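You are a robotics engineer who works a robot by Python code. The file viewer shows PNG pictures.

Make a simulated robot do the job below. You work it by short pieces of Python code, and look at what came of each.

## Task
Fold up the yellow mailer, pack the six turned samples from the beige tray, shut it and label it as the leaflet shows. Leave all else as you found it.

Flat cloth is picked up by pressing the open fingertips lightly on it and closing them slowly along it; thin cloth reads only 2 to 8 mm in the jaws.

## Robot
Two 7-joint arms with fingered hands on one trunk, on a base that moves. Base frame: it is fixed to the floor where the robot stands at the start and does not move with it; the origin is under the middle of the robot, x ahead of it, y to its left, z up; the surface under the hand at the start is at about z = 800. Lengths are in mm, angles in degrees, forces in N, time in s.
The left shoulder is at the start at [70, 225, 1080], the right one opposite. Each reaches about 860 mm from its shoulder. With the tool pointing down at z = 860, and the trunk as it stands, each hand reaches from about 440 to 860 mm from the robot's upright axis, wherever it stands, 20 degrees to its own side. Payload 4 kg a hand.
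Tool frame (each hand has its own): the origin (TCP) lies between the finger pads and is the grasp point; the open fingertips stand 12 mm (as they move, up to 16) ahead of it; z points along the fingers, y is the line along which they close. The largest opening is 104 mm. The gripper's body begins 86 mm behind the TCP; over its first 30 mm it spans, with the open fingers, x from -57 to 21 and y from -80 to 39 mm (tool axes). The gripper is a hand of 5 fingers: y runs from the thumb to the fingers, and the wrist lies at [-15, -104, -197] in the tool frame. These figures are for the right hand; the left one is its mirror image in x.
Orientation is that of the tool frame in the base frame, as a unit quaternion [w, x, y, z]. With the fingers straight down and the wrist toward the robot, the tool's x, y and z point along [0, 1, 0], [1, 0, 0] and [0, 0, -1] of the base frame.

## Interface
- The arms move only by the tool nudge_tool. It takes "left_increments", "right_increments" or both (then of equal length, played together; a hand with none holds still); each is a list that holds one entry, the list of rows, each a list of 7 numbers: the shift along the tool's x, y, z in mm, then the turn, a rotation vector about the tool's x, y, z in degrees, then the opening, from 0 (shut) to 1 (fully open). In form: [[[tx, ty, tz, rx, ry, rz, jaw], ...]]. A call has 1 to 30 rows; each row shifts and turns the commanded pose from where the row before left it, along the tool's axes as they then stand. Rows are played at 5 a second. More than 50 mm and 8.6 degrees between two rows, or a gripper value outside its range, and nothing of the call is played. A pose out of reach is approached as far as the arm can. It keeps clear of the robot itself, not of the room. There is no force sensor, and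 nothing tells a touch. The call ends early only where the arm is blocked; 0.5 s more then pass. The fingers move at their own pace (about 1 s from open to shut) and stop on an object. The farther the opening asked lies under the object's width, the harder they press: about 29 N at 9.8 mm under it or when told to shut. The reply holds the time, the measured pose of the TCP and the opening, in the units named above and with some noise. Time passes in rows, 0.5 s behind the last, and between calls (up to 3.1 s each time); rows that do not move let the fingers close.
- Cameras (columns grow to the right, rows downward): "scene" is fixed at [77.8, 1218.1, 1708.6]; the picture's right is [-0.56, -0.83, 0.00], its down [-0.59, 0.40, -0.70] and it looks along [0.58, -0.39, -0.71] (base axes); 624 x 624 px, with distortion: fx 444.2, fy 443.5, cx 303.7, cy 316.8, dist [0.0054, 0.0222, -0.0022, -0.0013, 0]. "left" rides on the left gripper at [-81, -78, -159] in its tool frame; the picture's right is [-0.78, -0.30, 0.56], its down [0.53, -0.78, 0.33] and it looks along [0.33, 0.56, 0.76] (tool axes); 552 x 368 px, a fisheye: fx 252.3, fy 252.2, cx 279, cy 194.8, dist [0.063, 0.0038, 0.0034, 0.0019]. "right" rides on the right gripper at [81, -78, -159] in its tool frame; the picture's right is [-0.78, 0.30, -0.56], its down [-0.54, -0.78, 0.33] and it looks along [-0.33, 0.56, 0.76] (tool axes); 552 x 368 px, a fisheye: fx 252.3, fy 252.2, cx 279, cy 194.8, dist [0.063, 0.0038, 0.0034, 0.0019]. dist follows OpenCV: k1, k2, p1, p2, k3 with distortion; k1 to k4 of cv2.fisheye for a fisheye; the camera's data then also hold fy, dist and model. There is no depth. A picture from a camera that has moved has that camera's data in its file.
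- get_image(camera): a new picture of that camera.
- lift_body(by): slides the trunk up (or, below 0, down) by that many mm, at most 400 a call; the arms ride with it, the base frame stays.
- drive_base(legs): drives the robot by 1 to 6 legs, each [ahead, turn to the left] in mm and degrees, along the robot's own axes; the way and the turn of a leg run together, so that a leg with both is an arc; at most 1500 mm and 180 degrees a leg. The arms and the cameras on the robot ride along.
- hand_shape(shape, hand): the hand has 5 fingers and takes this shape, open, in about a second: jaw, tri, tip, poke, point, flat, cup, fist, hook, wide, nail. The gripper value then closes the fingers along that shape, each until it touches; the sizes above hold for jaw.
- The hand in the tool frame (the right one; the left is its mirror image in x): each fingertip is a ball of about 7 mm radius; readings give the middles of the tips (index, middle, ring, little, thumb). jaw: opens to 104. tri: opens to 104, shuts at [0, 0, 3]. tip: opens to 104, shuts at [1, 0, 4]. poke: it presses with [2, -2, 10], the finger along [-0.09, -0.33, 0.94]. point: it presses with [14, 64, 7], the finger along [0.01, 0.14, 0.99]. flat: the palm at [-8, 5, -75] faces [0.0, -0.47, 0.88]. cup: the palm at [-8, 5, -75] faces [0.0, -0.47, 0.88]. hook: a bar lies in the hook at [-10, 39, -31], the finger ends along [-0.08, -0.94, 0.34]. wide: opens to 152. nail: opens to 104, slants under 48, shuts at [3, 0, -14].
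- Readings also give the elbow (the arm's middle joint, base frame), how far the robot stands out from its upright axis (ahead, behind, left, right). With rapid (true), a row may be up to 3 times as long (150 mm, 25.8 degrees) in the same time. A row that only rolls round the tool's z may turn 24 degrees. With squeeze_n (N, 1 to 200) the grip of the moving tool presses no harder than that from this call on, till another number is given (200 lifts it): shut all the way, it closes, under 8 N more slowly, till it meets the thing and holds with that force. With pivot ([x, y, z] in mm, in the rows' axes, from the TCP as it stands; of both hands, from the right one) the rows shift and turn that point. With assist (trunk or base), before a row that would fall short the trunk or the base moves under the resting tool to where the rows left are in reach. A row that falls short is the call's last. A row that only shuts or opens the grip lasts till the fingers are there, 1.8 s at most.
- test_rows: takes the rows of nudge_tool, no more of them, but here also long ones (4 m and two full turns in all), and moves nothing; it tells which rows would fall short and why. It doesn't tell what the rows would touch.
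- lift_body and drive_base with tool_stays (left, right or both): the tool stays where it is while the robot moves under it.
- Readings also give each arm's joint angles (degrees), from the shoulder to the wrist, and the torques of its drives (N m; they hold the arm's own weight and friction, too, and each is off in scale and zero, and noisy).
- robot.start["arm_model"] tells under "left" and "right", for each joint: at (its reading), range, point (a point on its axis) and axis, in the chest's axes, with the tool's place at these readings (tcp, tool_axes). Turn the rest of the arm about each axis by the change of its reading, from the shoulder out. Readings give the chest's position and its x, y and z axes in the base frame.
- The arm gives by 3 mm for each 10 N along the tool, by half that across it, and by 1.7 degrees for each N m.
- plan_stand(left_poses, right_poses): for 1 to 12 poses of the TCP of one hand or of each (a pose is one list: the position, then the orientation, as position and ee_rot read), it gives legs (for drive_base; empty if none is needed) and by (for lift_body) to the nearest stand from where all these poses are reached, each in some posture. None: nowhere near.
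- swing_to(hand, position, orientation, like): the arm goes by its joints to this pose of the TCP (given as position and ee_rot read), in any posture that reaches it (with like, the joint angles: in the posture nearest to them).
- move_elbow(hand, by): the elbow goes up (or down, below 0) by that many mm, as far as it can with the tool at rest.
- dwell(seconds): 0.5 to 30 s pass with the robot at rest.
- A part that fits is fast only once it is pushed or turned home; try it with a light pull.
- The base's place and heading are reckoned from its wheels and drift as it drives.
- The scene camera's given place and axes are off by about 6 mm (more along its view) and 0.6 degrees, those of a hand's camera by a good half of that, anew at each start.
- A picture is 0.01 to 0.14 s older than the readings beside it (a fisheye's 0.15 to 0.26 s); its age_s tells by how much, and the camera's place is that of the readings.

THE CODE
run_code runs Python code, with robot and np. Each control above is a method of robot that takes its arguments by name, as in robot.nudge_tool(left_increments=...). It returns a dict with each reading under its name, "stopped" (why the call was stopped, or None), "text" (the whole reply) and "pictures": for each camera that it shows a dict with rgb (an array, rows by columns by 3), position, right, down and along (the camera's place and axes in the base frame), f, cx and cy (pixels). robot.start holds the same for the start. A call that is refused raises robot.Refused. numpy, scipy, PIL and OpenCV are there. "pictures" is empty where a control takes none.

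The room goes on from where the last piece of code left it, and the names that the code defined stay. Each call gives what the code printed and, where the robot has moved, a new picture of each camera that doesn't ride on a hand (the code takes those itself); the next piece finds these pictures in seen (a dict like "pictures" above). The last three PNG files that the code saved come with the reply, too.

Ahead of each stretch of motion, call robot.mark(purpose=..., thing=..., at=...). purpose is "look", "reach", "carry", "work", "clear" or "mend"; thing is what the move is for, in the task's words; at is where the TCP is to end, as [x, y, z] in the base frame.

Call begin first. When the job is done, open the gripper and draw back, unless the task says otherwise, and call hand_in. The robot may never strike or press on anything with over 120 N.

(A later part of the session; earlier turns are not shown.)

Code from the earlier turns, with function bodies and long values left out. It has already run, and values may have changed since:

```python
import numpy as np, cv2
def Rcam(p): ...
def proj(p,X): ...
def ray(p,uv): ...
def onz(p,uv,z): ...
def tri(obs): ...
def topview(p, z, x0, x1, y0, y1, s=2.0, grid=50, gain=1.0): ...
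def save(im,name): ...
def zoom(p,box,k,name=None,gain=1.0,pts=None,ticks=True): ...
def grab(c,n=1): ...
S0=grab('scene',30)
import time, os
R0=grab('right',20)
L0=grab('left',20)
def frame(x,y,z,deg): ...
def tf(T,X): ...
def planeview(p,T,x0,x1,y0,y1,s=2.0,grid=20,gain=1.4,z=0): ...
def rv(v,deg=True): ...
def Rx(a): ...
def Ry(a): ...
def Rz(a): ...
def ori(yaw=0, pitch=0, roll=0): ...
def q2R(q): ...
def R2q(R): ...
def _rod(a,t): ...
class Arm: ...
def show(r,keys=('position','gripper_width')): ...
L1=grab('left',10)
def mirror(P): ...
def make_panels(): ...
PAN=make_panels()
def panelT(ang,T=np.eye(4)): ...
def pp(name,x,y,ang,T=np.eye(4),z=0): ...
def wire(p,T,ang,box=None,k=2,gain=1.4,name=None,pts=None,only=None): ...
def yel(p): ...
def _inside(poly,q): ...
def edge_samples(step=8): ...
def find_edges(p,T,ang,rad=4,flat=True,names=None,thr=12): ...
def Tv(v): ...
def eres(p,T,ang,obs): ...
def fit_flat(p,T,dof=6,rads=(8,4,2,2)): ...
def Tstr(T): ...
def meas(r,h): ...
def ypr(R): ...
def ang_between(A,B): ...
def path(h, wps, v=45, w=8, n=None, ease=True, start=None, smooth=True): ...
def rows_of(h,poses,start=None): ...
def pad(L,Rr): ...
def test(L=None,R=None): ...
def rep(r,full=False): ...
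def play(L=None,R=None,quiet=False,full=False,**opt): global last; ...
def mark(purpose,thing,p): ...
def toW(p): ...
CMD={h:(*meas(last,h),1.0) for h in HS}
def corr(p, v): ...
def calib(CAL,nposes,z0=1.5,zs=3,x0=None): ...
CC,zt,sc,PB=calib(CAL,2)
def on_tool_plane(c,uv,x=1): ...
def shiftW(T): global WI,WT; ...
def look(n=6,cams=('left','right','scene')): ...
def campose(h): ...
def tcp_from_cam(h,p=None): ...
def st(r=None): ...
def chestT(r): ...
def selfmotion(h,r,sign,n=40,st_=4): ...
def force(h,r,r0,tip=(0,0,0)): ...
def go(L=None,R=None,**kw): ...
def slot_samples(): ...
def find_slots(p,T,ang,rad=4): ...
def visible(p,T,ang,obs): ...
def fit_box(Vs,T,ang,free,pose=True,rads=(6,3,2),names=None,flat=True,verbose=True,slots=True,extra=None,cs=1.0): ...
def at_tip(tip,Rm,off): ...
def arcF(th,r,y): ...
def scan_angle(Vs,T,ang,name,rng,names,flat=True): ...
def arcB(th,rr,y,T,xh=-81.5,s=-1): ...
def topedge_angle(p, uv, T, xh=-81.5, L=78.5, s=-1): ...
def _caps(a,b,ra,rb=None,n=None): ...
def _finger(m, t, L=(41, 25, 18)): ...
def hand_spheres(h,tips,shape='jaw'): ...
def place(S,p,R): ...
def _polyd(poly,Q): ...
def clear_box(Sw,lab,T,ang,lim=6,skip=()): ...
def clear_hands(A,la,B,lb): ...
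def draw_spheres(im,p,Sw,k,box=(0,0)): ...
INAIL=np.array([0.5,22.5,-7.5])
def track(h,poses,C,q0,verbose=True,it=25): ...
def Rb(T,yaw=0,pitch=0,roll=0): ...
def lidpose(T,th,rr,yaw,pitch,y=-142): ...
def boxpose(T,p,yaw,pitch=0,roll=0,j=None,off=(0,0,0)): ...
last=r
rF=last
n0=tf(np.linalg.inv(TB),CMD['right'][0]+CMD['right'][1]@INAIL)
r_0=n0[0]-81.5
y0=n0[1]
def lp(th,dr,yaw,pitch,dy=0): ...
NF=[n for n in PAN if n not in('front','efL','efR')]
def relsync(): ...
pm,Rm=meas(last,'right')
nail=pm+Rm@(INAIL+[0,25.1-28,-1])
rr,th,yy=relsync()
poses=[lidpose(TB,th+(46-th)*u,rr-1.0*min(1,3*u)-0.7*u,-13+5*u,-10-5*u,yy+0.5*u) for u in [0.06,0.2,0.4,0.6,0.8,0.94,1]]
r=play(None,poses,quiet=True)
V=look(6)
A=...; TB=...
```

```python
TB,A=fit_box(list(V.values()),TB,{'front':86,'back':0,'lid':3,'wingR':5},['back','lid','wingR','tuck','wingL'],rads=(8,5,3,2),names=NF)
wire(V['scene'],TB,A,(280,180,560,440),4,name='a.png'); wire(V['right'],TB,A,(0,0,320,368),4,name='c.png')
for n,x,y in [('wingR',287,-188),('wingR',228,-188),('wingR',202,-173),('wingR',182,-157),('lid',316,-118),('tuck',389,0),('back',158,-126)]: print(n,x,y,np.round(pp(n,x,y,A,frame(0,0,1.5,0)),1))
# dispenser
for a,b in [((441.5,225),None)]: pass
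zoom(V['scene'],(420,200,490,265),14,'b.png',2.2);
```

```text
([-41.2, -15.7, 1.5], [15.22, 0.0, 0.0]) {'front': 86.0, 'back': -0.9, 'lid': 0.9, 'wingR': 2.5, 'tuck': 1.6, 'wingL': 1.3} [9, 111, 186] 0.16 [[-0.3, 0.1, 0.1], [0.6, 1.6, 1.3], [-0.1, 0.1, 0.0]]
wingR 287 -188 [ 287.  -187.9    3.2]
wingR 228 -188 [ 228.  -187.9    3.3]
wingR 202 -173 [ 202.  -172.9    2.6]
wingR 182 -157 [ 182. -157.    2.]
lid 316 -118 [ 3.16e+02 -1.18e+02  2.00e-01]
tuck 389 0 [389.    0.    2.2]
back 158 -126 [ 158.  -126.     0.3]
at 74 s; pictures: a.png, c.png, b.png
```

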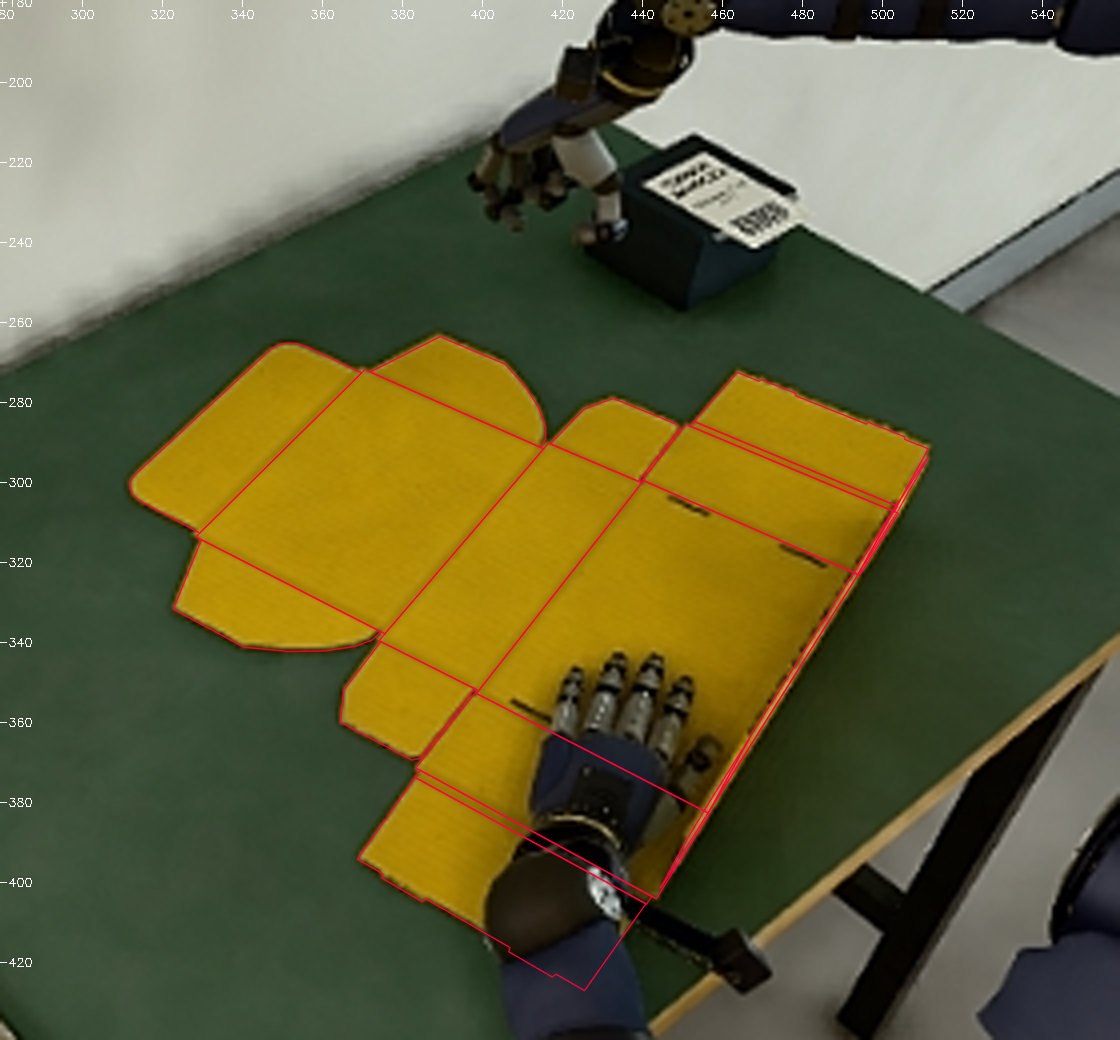

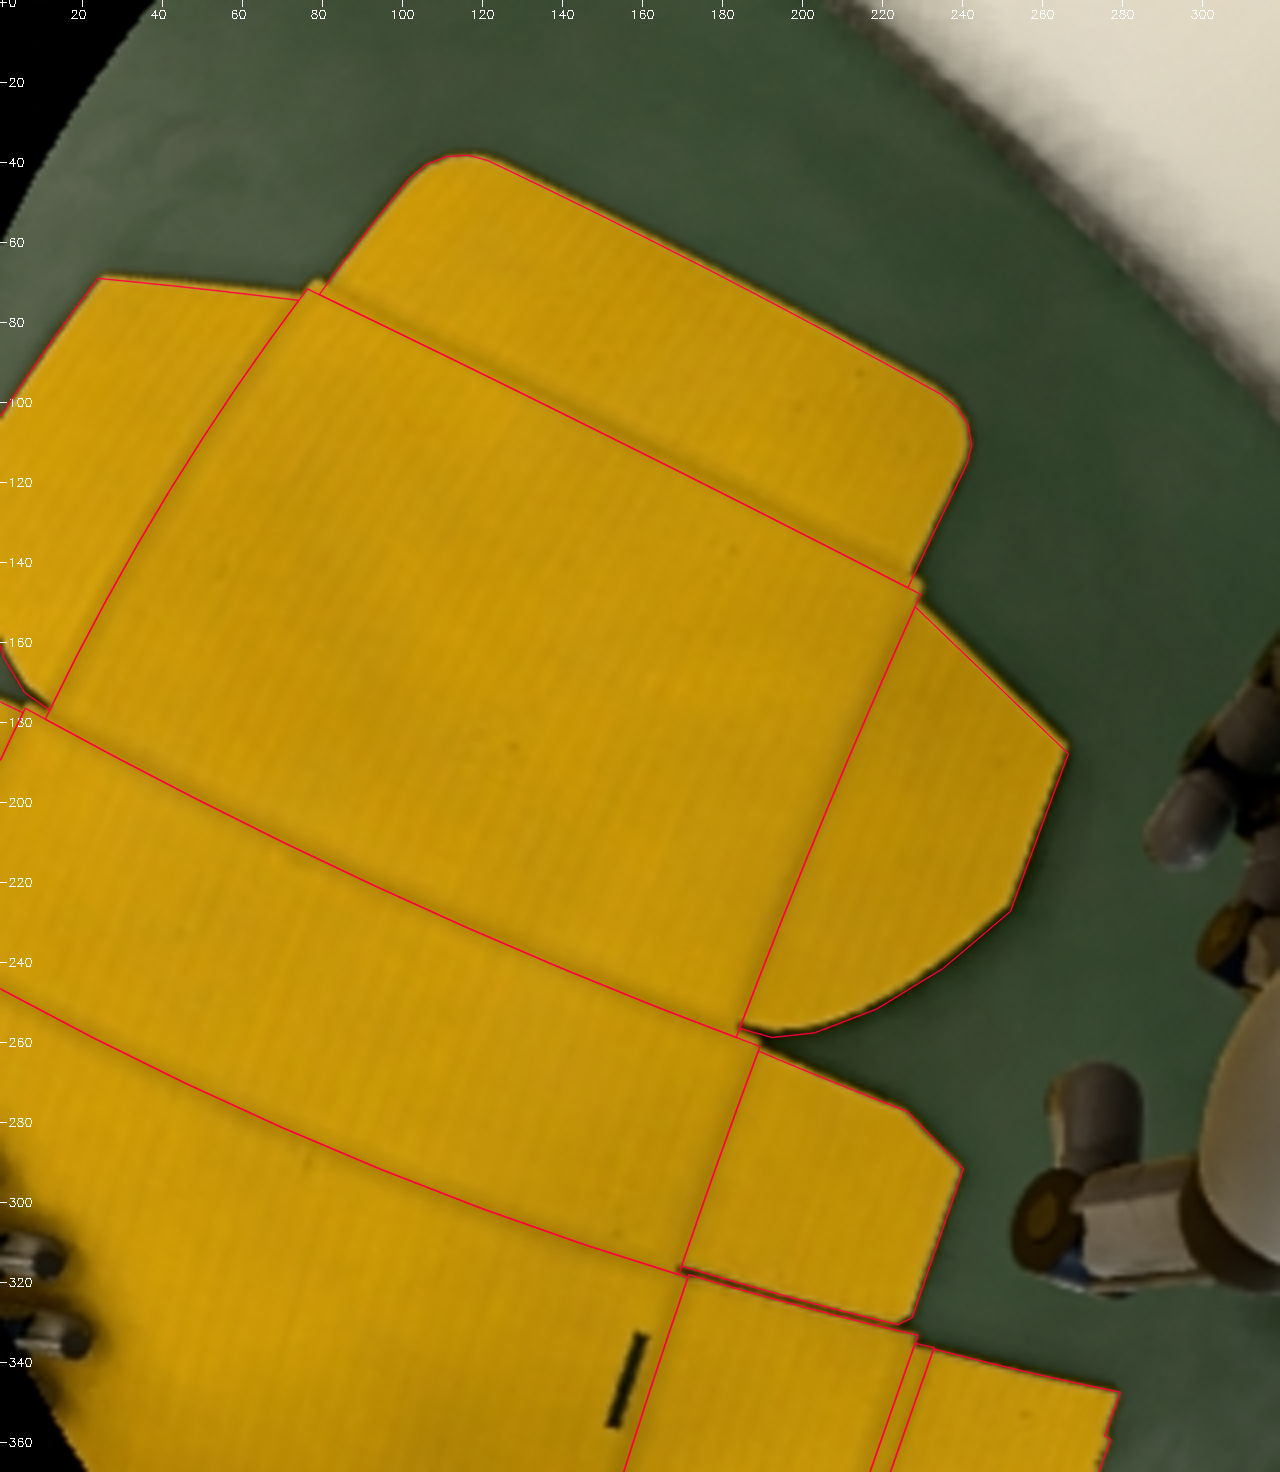

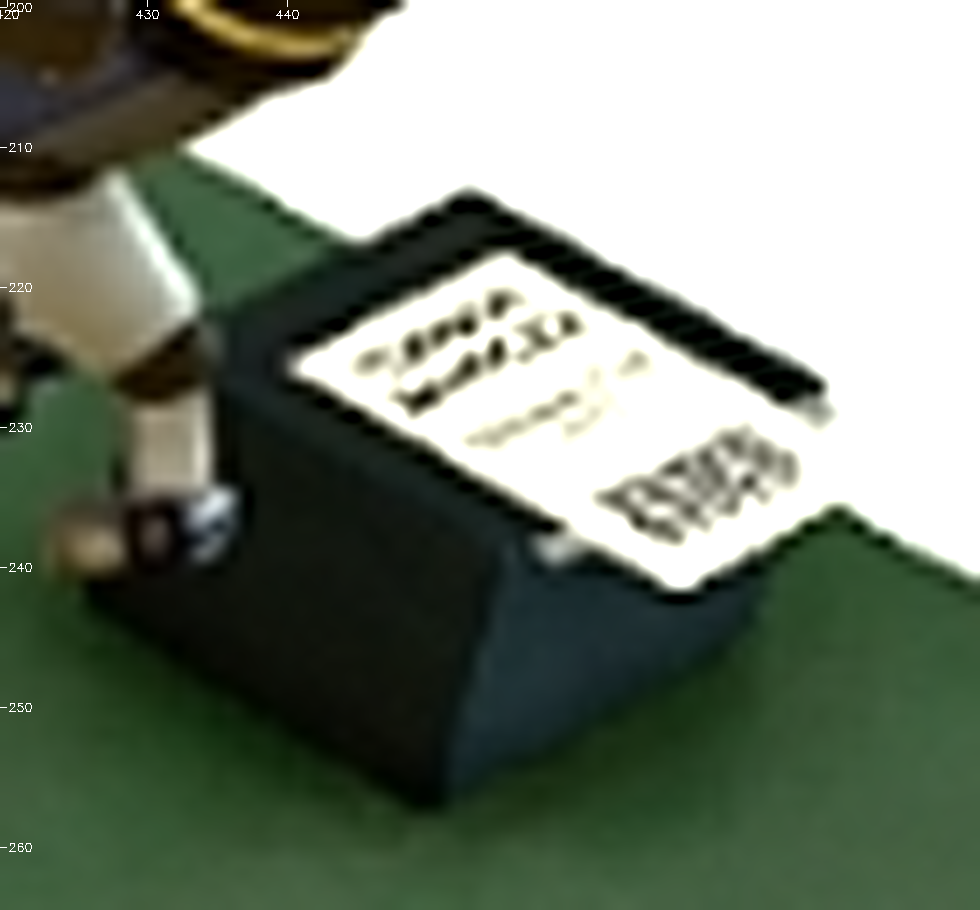

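```python
S0c=corr(toW(S0),CC['scene']); R0w=toW(R0); L1c=corr(toW(L1),CC['left'])
# pictures from before the drive: put them in today's frame through the blank
def reg(p,c,Tfit):
    pc=corr(toW(p),CC[c]); T,o,e=fit_flat(pc,Tfit,3,(6,3,2)); D=frame(0,0,1.5,0)@np.linalg.inv(T); q=dict(pc); q['position']=tf(D,pc['position'])
    for k in ('right','down','along'): q[k]=D[:3,:3]@pc[k]
    return q
R0c=reg(R0,'right',frame(3,3,1.5,-0.7)); L0c=reg(L0,'left',frame(3,3,1.5,-0.7))
zoom(R0c,(165,60,280,175),10,'a.png',2.2); zoom(S0c,(420,200,490,265),14,'b.png',2.0)
print('tray',np.round(onz(S0c,[(158.5,461),(253.5,404.5),(324,490),(220,572)],15)))
print('leaflet foot',np.round(onz(S0c,[(239.7,357.7),(79,447.7)],0)))
print('table',np.round(onz(S0c,[(421,205),(603,302),(300,560)],0)))
print(np.round(onz(S0c,[(450,257),(426,242)],0)))
```

```text
tray [[ 101.  767.   15.]
 [  96.  528.   15.]
 [-165.  528.   15.]
 [-165.  771.   15.]]
leaflet foot [[250. 472.   0.]
 [248. 891.  -0.]]
table [[ 466. -477.    0.]
 [-230. -488.    0.]
 [-235.  643.    0.]]
[[ 188. -308.    0.]
 [ 294. -310.    0.]]
at 74 s; pictures: a.png, b.png
```

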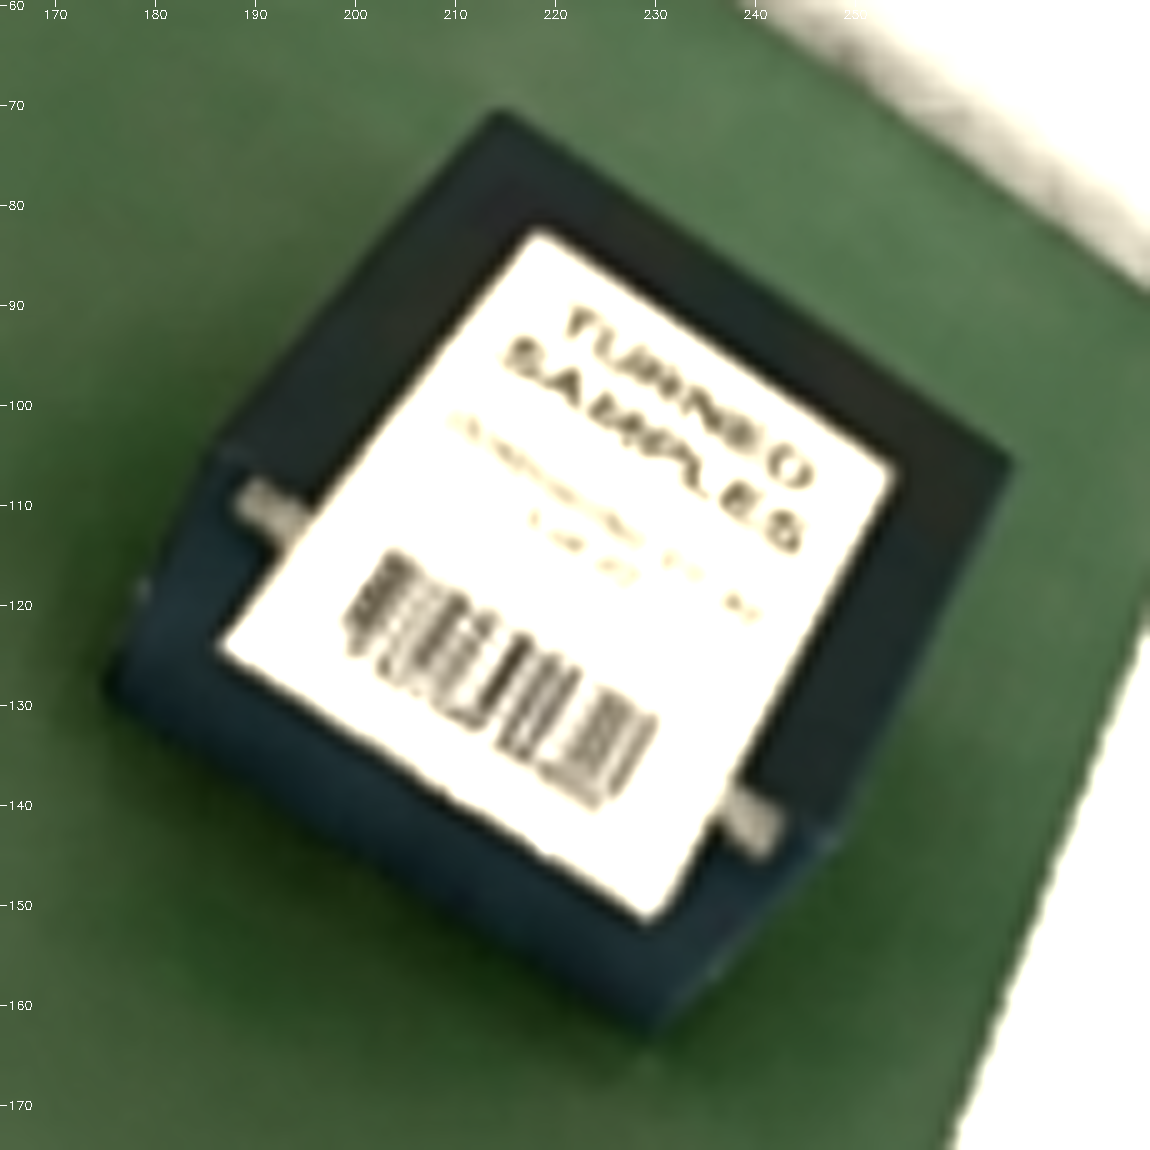

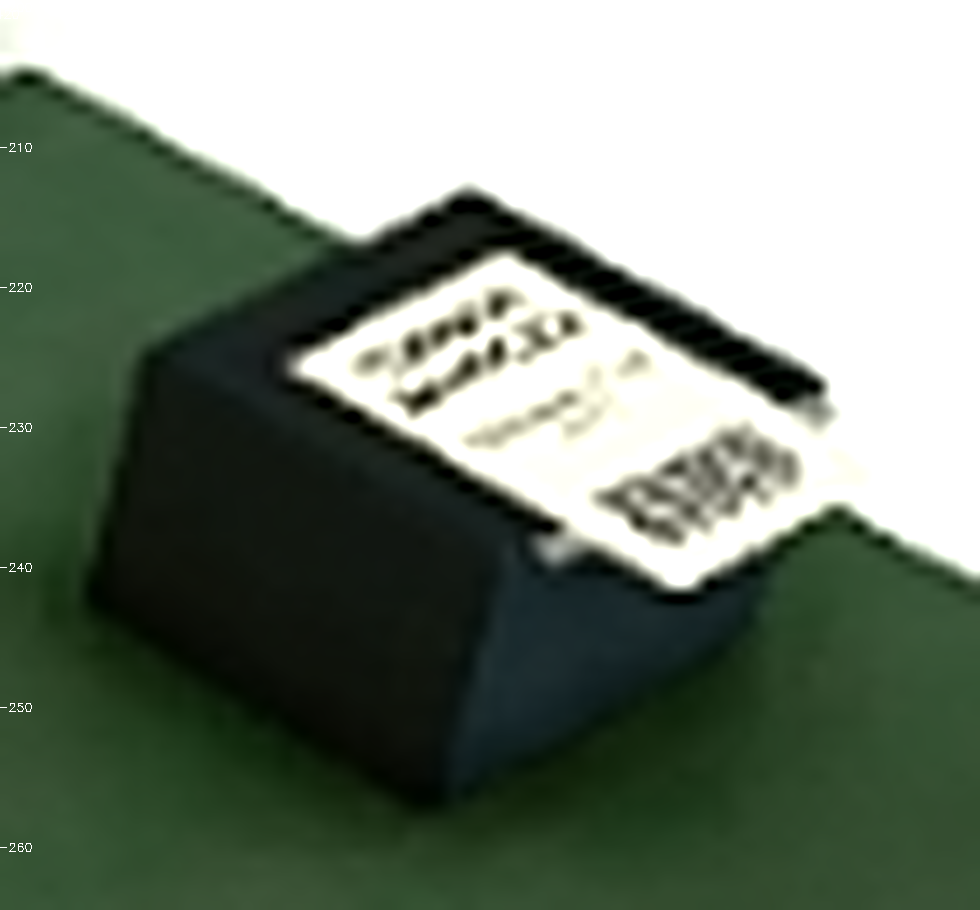

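```python
src8=r'''
from scipy.optimize import minimize
def _cen(poly):
    P=np.array(poly,float); Q=np.roll(P,-1,0); c=P[:,0]*Q[:,1]-Q[:,0]*P[:,1]; a=c.sum()/2
    return abs(a),np.r_[((P+Q)*c[:,None]).sum(0)/(6*a),0]
CEN={n:_cen(PAN[n][3]) for n in PAN}
CLEN=dict(front=253,back=253,lid=237,tuck=227,wingL=150,wingR=150,ebL=72,ebR=72,efL=72,efR=72,sideL=165,sideR=165,stripL=159,stripR=159,inL=158,inR=158)
KC=0.0217
def qs_step(ang,rest,free,Sw,contact,rho=4.9e-6,base=None,side=None):
    # one quasi-static step: Sw are spheres in the box frame, on the outer side of the panels in contact
    def res(x):
        a=dict(ang); a.update(zip(free,x)); Ts=panelT(a); E=0; pen=[]
        for n in free:
            d=a[n]-rest.get(n,0); y=20.75+0.25*abs(rest.get(n,0)); k=KC*CLEN[n]*np.pi/180
            E+=0.5*k*d*d if abs(d)<=y else 0.5*k*y*y+k*y*(abs(d)-y)+0.1*k*(abs(d)-y)**2
        for n in PAN:
            E+=CEN[n][0]*rho*tf(Ts[n],CEN[n][1])[2]
        for n in contact:
            M=Ts[n]; q=(Sw[:,:3]-M[:3,3])@M[:3,:3]; pd=_polyd(PAN[n][3],q[:,:2]); z=-(q[:,2]+1.4)
            d=np.where((pd==0)&(z>-12),z,np.hypot(pd,z))-1.4-Sw[:,3]
            E+=0.5*4*np.sum(np.minimum(d,0)**2); pen.append((n,d.min(),int(d.argmin())))
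        for n in free:
            z=tf(Ts[n],np.c_[np.array(PAN[n][3],float),np.zeros(len(PAN[n][3]))])[:,2]; E+=0.5*2*np.sum(np.minimum(z,0)**2)
        return E,pen
    s=minimize(lambda x:res(x)[0],[ang.get(n,0) for n in free],method='BFGS',options=dict(gtol=2e-3,maxiter=40))
    a=dict(ang); a.update(zip(free,s.x)); rest=dict(rest)
    for n in free:
        d=a[n]-rest.get(n,0); y=20.75+0.25*abs(rest.get(n,0))
        if abs(d)>y: rest[n]=rest.get(n,0)+np.sign(d)*(abs(d)-y)*0.8
    return a,rest,res(s.x)[1]
'''
open('u.py','a').write(src8); exec(src8)
FLT=[[-11.2,94.2,-21.1],[10.4,106.2,-19.3],[32.4,97.3,-24.2],[55.1,72.9,-32.2],[-39,57,-47.0]]
SL,lL=hand_spheres('left',FLT,'flat'); THF=np.array(FLT[4]); I4=np.eye(4)
def thp(p,yaw,pitch,roll=0,T=I4): return boxpose(T,p,yaw,pitch,roll,1.0,THF)
def arc_out(th,rr,off=10): 
    t=np.radians(th); return (81.5+rr*np.cos(t)+off*np.sin(t), rr*np.sin(t)-off*np.cos(t))
KEY=[((190,135,13),-80,25,0),((178,125,18),-82,25,0),((160,116,24),-84,25,0)]
for th,yaw,pt in [(35,-87,25),(50,-90,24),(65,-92,22),(80,-92,20),(95,-92,18),(110,-92,16),(122,-92,16),(131,-92,16)]:
    x,z=arc_out(th,64); KEY.append(((x,110,z),yaw,pt,0))
def simulate(poses,S,lab,ang,rest,free,contact,every=1):
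    for i,ps in enumerate(poses):
        Sw=place(S,*ps[:2]); ang,rest,pen=qs_step(ang,rest,free,Sw,contact)
        if i%every==0 or i==len(poses)-1: print(i,{n:round(ang[n]) for n in free},'rest',{n:round(v) for n,v in rest.items() if abs(v)>.5},[(n,str(lab[j])) for n,d,j in pen if d<0.1],clear_box(Sw,lab,I4,ang,3,skip=contact))
    return ang,rest
KP=[thp(*k) for k in KEY]
ps=path('left',KP[1:],v=9,ease=False,start=KP[0]); print(len(ps))
t0=time.time()
simulate([KP[0]]+ps,SL,lL,{'front':86,'back':15,'lid':0,'wingL':10},{},['back','lid','wingL','ebL'],['back','lid','wingL','ebL'],2); print(time.time()-t0)
C=chestT(last)
track('left',[thp((205,265,13),-80,25,0,TB)]+[thp(*k,T=TB) for k in KEY],C,last['left_joint angles']);
```

```text
19
0 {'back': 9, 'lid': 3, 'wingL': 19, 'ebL': 0} rest {} [('wingL', 'palm')] {'little-table': 0, 'thenar-table': 2, 'middle-table': 3, 'index-table': -1}
2 {'back': 15, 'lid': 4, 'wingL': 20, 'ebL': -1} rest {} [('wingL', 'palm')] {}
4 {'back': 23, 'lid': 2, 'wingL': 17, 'ebL': -1} rest {'back': 2} [('lid', 'thumb'), ('wingL', 'palm')] {}
6 {'back': 32, 'lid': -1, 'wingL': 14, 'ebL': -1} rest {'back': 9} [('back', 'thumb'), ('wingL', 'palm')] {}
8 {'back': 46, 'lid': -4, 'wingL': 4, 'ebL': 0} rest {'back': 20} [('back', 'thumb'), ('wingL', 'palm')] {}
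10 {'back': 61, 'lid': -4, 'wingL': 0, 'ebL': 0} rest {'back': 32} [('back', 'thumb')] {}
12 {'back': 76, 'lid': -2, 'wingL': 0, 'ebL': 0} rest {'back': 44} [('back', 'thumb')] {}
14 {'back': 91, 'lid': 0, 'wingL': 0, 'ebL': 0} rest {'back': 57} [('back', 'thumb')] {}
16 {'back': 107, 'lid': 2, 'wingL': 0, 'ebL': 0} rest {'back': 69} [('back', 'thumb')] {}
18 {'back': 122, 'lid': 4, 'wingL': 0, 'ebL': 0} rest {'back': 81} [('back', 'thumb')] {}
19 {'back': 130, 'lid': 5, 'wingL': 1, 'ebL': 0} rest {'back': 88} [('back', 'thumb')] {}
4.652247428894043
[109. 339. -52.] [ 34.  40. -16.  50. 104. -77. -89.] err 0 el [-250.  424.  127.] m 38
[128. 210. -52.] [ 32.  31. -20.  64.  95. -65. -75.] err 0 el [-244.  383.   96.] m 50
[121. 196. -47.] [ 31.  30. -19.  67.  94. -67. -74.] err 0 el [-246.  379.   93.] m 48
[108. 182. -41.] [ 30.  30. -19.  71.  93. -67. -72.] err 0 el [-252.  380.   89.] m 48
[ 92. 170. -37.] [ 29.  31. -20.  75.  93. -68. -72.] err 0 el [-258.  382.   87.] m 47
[ 85. 167. -22.] [ 30.  32. -22.  76.  94. -71. -70.] err 0 el [-253.  389.   95.] m 44
[ 73. 165. -10.] [ 31.  35. -24.  80.  95. -71. -67.] err 0 el [-253.  400.  102.] m 44
[ 58. 163.  -1.] [ 30.  38. -26.  86.  94. -70. -63.] err 0 el [-261.  413.  108.] m 45
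[ 42. 161.   4.] [ 29.  40. -28.  91.  93. -68. -59.] err 0 el [-269.  426.  114.] m 47
[ 25. 158.   4.] [ 29.  43. -30.  96.  92. -67. -55.] err 0 el [-277.  437.  120.] m 48
[ 12. 155.   0.] [ 27.  44. -30.  98.  92. -65. -54.] err 0 el [-286.  443.  121.] m 46
[  4. 152.  -5.] [ 25.  45. -31. 100.  92. -64. -54.] err 0 el [-292.  447.  121.] m 44
at 74 s; pictures: none, as the robot has not moved
```

```python
A={'front':86,'wingR':2.5}
pL0=thp((200,272,17),-80,27,0,TB)
cl=CMD['left']
pl=path('left',[(cl[0]+[0,0,22],None,None),(cl[0]+[8,12,50],None,None),(pL0[0]+[-50,-30,45],pL0[1],None),pL0],v=42)
pRp=boxpose(TB,(-85,40,58),0,0,0,0.4)
pr=path('right',[(pRp[0]+[110,-70,130],None,None),(pRp[0]+[0,0,60],pRp[1],0.4)],v=42)
pr=[(CMD['right'][0],CMD['right'][1],1.0)]*0+pr
print(len(pl),len(pr)); (pl,pr),n=pad(pl,pr)
JAW40=[[6,28,4],[-11,28,4],[-27,28,0],[-42,29,-14],[0,-28,3]]
SR,lR=hand_spheres('right',JAW40)
for a,b in zip(pl,pr):
    Sa=place(SL,*a[:2]); Sb=place(SR,*b[:2]); print(np.round(a[0]),clear_hands(Sa,lL,Sb,lR),clear_box(Sa,lL,TB,A,5),clear_box(Sb,lR,TB,A,8))
test(pl,pr+path('right',[pRp],start=pr[-1]));
```

```text
11 11
[-102.  101.  -60.] (282, 'ring', 'thumb') {'thumb-base': -6, 'thenar-base': -3, 'middle-base': -7, 'index-base': -8, 'little-base': -6, 'ring-base': -7, 'thumb-sideL': -4, 'thenar-sideL': -7, 'thumb-table': -4, 'thenar-table': -4, 'middle-table': -7, 'index-table': -10, 'little-table': -8, 'ring-table': -6} {}
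[-97. 108. -29.] (251, 'middle', 'thumb') {} {}
[-82. 132. -19.] (231, 'middle', 'thumb') {} {}
[-61. 164. -14.] (227, 'middle', 'index') {} {}
[-37. 202.  -9.] (229, 'middle', 'index') {} {}
[-10. 241.  -7.] (248, 'middle', 'index') {} {}
[ 18. 277.  -5.] (275, 'index', 'index') {} {}
[ 45. 306.  -4.] (297, 'index', 'index') {} {}
[ 72. 326. -14.] (316, 'index', 'index') {} {}
[ 93. 338. -38.] (333, 'thumb', 'index') {} {}
[103. 343. -49.] (341, 'thumb', 'index') {'thenar-table': 4} {}
every row is in reach
left fingertips at the last pose, as now bent (base frame): [[679.0, 740.0, 818.0], [705.0, 742.0, 818.0], [719.0, 761.0, 818.0], [726.0, 794.0, 820.0], [636.0, 766.0, 820.0]]
right fingertips at the last pose, as now bent (base frame): [[470.0, 462.0, 874.0], [443.0, 442.0, 907.0], [445.0, 426.0, 915.0], [448.0, 415.0, 922.0], [415.0, 444.0, 875.0]]
at 74 s; pictures: scene
```

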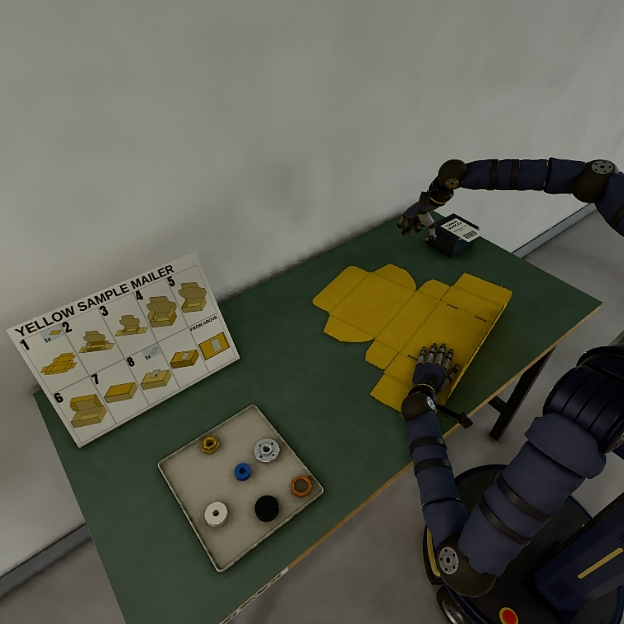

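```python
zoom(S0c,(150,395,335,580),7,'a.png',1.7); zoom(L1c,(245,180,385,340),8,'b.png',1.5);
```

```text
at 74 s; pictures: a.png, b.png
```

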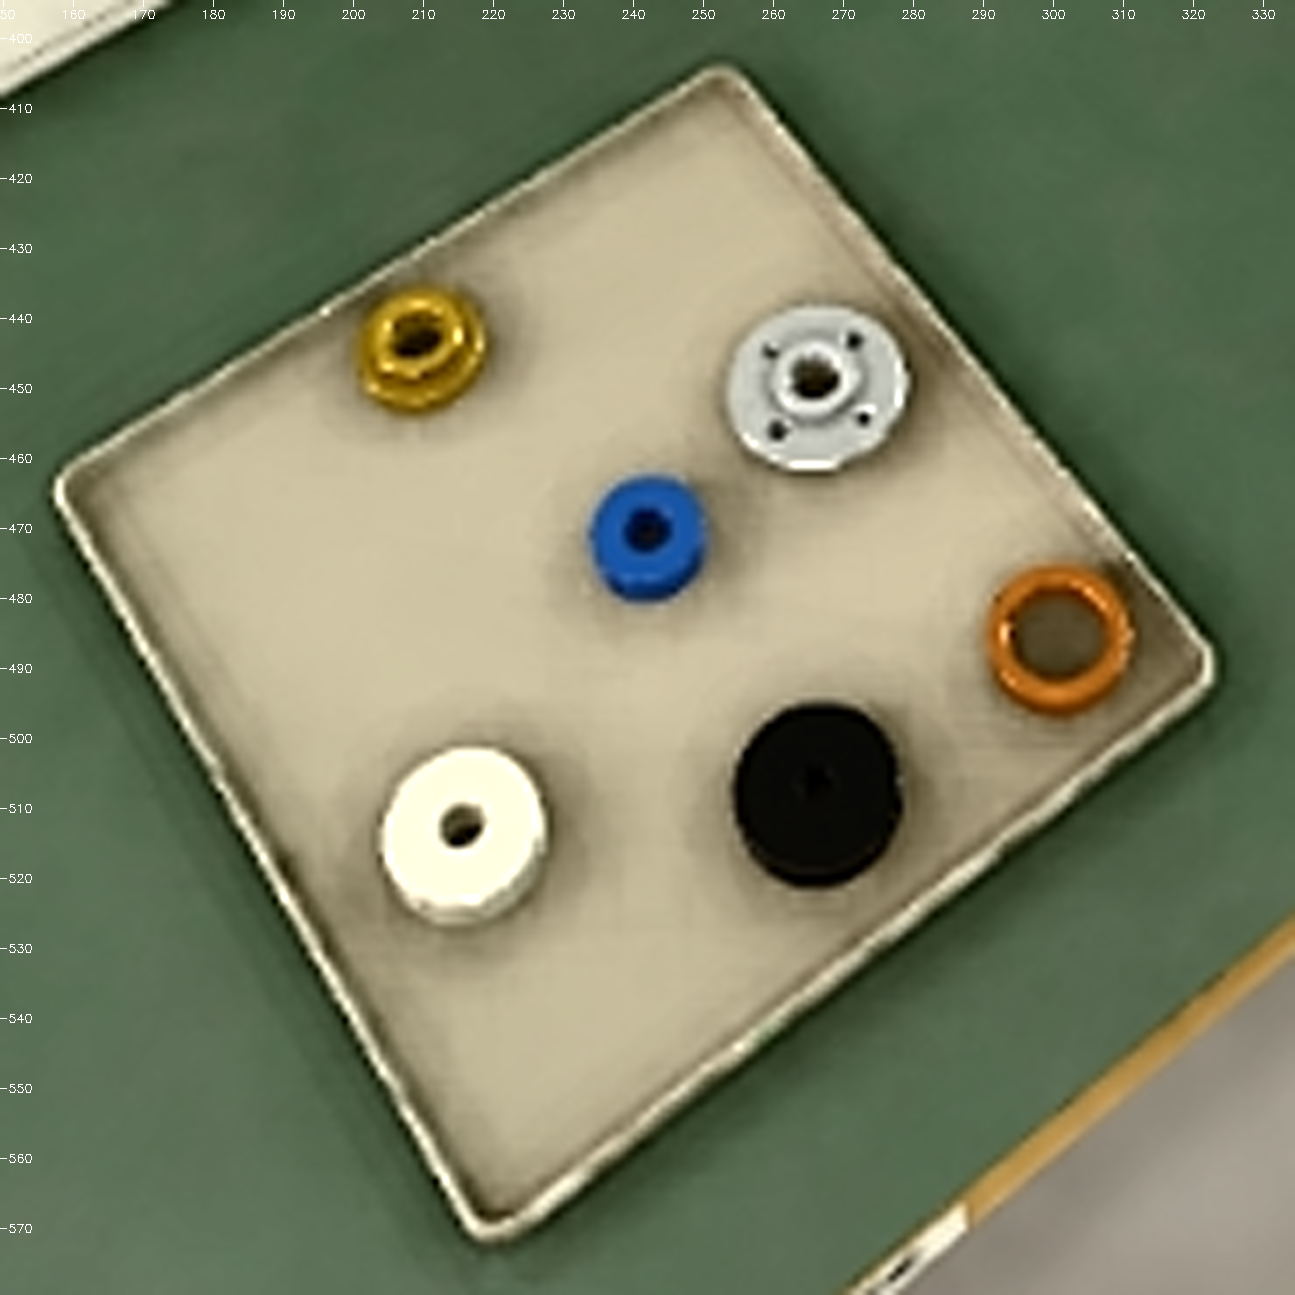

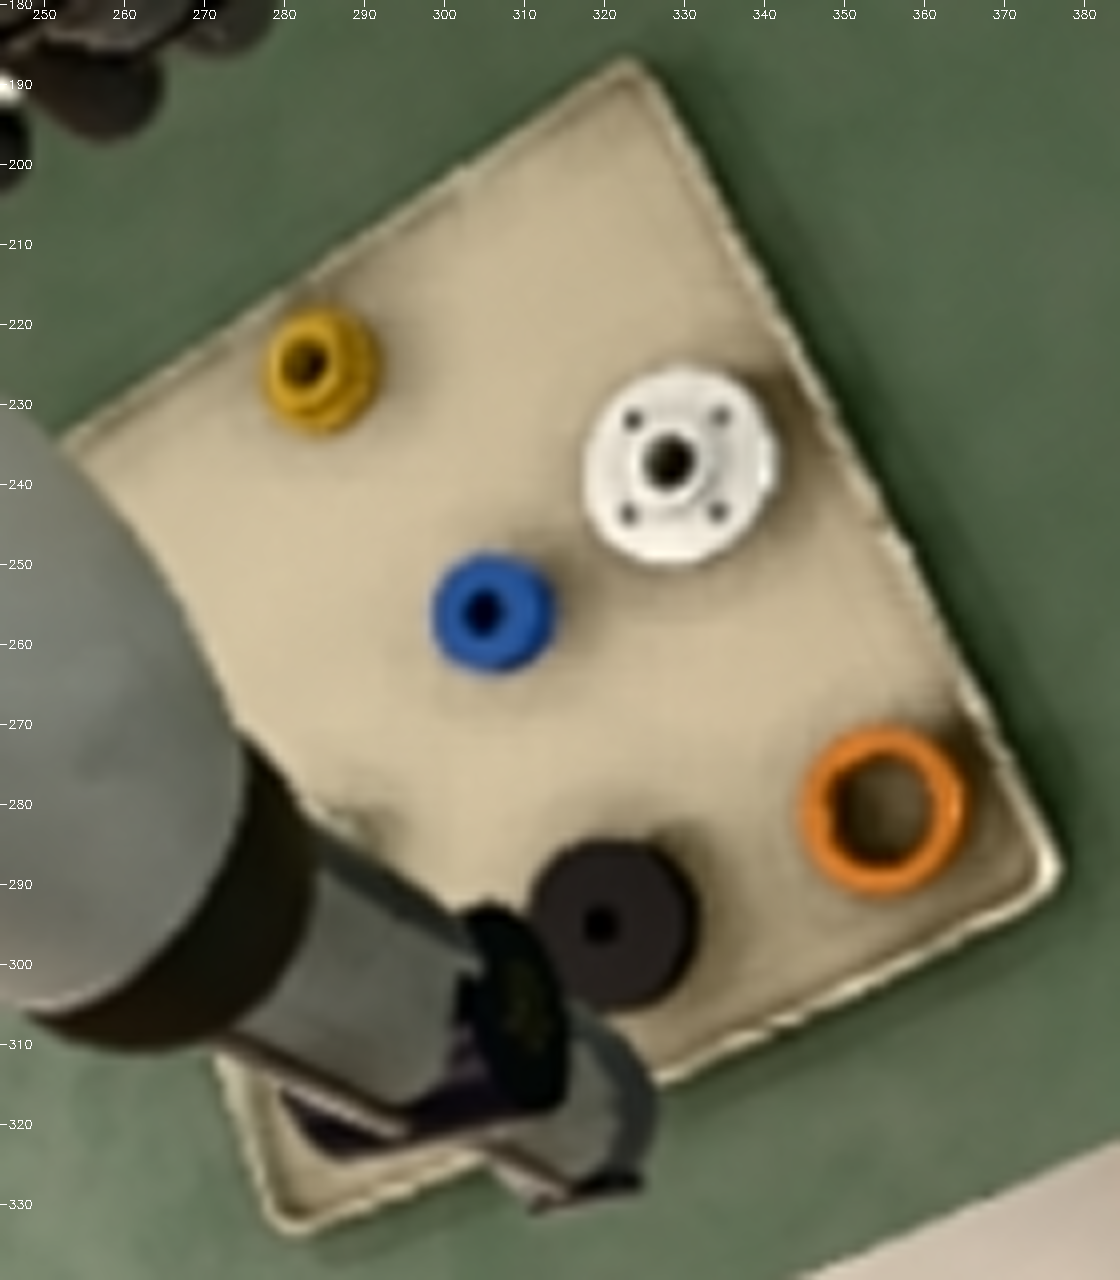

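```python
SMP={}
for n,a,b in [('gold',(209,442.8),(282.7,225)),('silver',(266,448.5),(328.2,237.2)),('blue',(242,470),(304.8,255.9)),('copper',(300.7,484.7),(354.2,281)),('black',(266.2,505.8),(319.6,295.2)),('c1',(252.7,404.7),(323,187.8)),('c2',(322.5,490),(376,288.5)),('c3',(220,571),(281.5,333))]:
    X,e=tri([(S0c,a),(L1c,b)]); SMP[n]=X; print(n,np.round(X,1),np.round(e[0],1))
pL0=thp((200,260,21),-80,27,0,TB)
pl=path('left',[(cl[0]+[0,0,22],None,None),(cl[0]+[8,12,50],None,None),(pL0[0]+[-50,-30,42],pL0[1],None),pL0],v=42)
pr=path('right',[(pRp[0]+[110,-70,130],None,None),(pRp[0]+[0,0,50],pRp[1],1.0)],v=42)
mark('mend','yellow mailer: front wall, to tip the blank',pRp[0])
play(pl,pr)
r=robot.hand_shape(shape='jaw',hand='right'); last=r
V=look(6)
TB,A=fit_box(list(V.values()),TB,A,[],rads=(4,2),names=NF)
wire(V['left'],TB,A,None,2,name='a.png');wire(V['right'],TB,A,None,2,name='b.png');
```

```text
gold [ 72.7 660.9  15.9] 0.5
silver [-16.2 569.3  15.1] 0.1
blue [-26.7 637.4  16.7] 0.0
copper [-128.1  559.    16.3] 0.5
black [-121.6  639.6   19.3] 0.9
c1 [100.6 528.5   9.4] 0.4
c2 [-161.   527.8    6.6] 0.4
c3 [-162.3  769.5    6.4] 1.1
t=77.3 stopped=None
 l p=[103.8 330.6 -44. ] dev=[-2.4 -0.4  1.3] ypr=[-64.6  26.8  -0.3] dang=0.3 w=0.1 el=[-260.  427.  123.] q=[ 31.  40. -14.  55. 106. -76. -87.]
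 r p=[-132.8   -1.   108.8] dev=[ 1.  -1.7 -0.7] ypr=[15.1 -0.1  0.2] dang=0.2 w=97.2 el=[-126. -293.  463.] q=[ 116.   13. -115.  138. -123.   72.  -62.]
([-40.2, -15.3, 1.5], [15.14, 0.0, 0.0]) {'front': 86.0, 'wingR': 2.5} [98, 148, 206] 0.16 [[1.5, -0.1, -0.2], [0.0, 0.0, -0.6], [-0.1, -0.0, 0.0]]
at 78 s; pictures: scene, a.png, b.png
```

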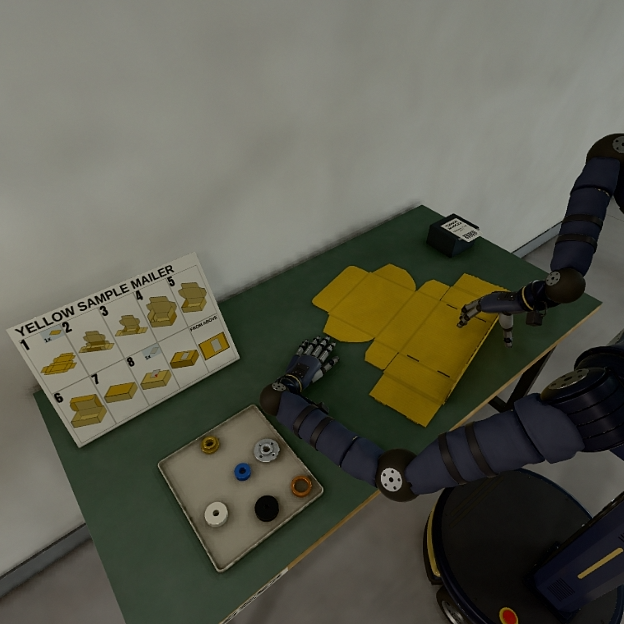

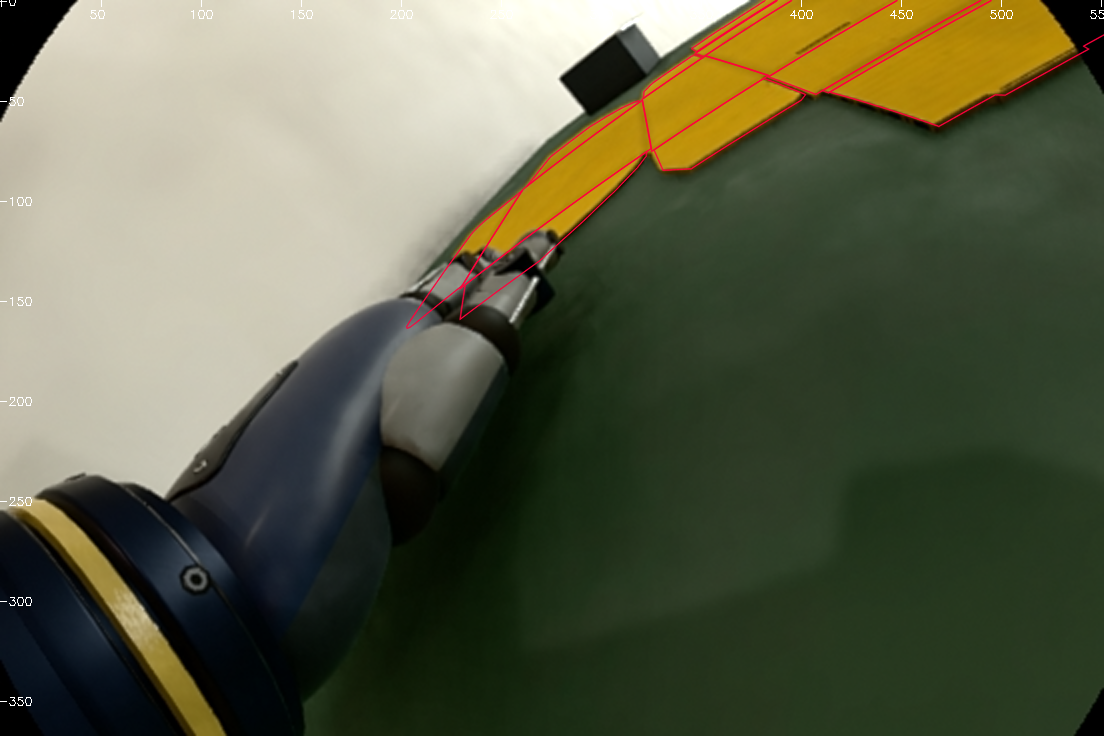

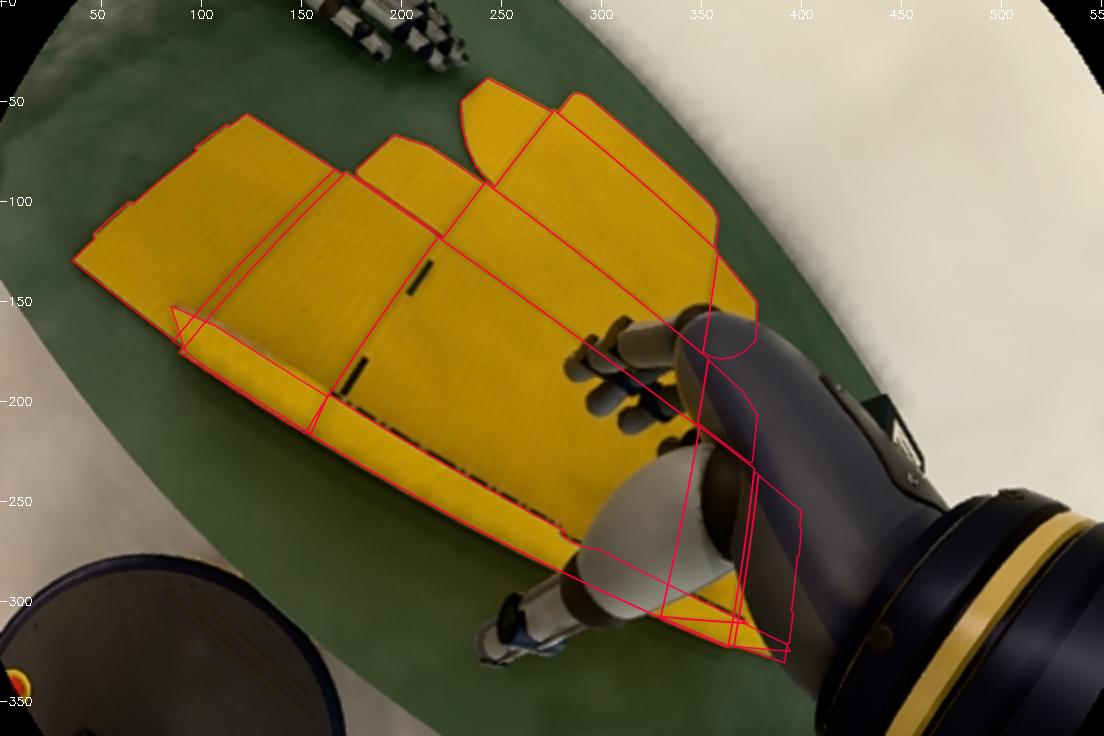

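```python
pRp=boxpose(TB,(-87,45,57),0,0,0,0.25)
mark('reach','yellow mailer: front wall',pRp[0])
pr=path('right',[(pRp[0]+[0,0,22],pRp[1],0.45),pRp],v=20); pr+=[(pRp[0],pRp[1],0.0)]
r=play(None,pr,squeeze_n=20); print(r['right_fingertips'])
def rigid(ps,T,axis,pt,deg):
    ax=T[:3,:3]@np.array(axis,float); c=tf(T,pt); Rr=rv(ax*deg); return (c+Rr@(ps[0]-c),Rr@ps[1],ps[2])
g0=CMD['right']; g1=rigid(g0,TB,(1,0,0),(0,-175,0),7)
mark('work','yellow mailer: tip it up',g1[0])
r=play(None,path('right',[g1],v=8,w=2)); st()
V=look(6)
TT=TB@Tv([0,-175,0,7,0,0])@Tv([0,175,0,0,0,0])
wire(V['left'],TT,A,None,2,name='a.png');wire(V['right'],TT,A,None,2,name='b.png');
```

```text
t=82.1 stopped=None
 l p=[103.7 330.7 -44.1] dev=[-2.5 -0.3  1.2] ypr=[-64.6  26.8  -0.3] dang=0.3 w=0.1 el=[-260.  432.  121.] q=[ 31.  40. -15.  55. 106. -76. -87.]
 r p=[-135.6    6.1   60.3] dev=[0.3 0.7 1.8] ypr=[15.1 -0.   0.3] dang=0.3 w=0.0 el=[-105. -275.  409.] q=[ 106.   10. -119.  136. -134.   76.  -59.]
[[1.3, 4.8, 4.1], [-11.8, 4.3, 3.4], [-27.3, 3.1, 0.3], [-42.0, 0.5, -12.9], [-1.6, -7.9, 2.1]]
t=83.8 stopped=None
 l p=[103.8 330.6 -44.1] dev=[-2.4 -0.4  1.2] ypr=[-64.6  26.8  -0.3] dang=0.3 w=0.1 el=[-260.  432.  121.] q=[ 31.  40. -15.  55. 106. -76. -87.]
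 r p=[-133.1   -3.5   84.9] dev=[ 0.5 -0.6  0. ] ypr=[15.4  0.1  7.1] dang=0.3 w=0.0 el=[-120. -327.  418.] q=[ 108.   19. -117.  140. -135.   71.  -60.]
  l cmd [106.2 331.  -45.3] cam dev [-1.8  0.   0.2] rot [-0.12  0.22  0.24] meas dev [-2.4 -0.4  1.2] w 0.1 idx [-11.2, 96.1, -23.8] th [-39.9, 57.7, -47.2] tq [14.34, 9.93, 4.58, 5.45, 1.07, 0.05, 0.11]
  r cmd [-133.6   -2.9   84.9] cam dev [-2.4 -0.7 -1.6] rot [-0.04 -0.02  0.21] meas dev [ 0.5 -0.6  0. ] w 0.0 idx [4.3, 4.0, 4.1] th [-0.3, -8.3, 2.3] tq [8.14, 1.93, 5.99, -0.78, -0.48, 0.13, 0.11]
at 84 s; pictures: scene, a.png, b.png
```

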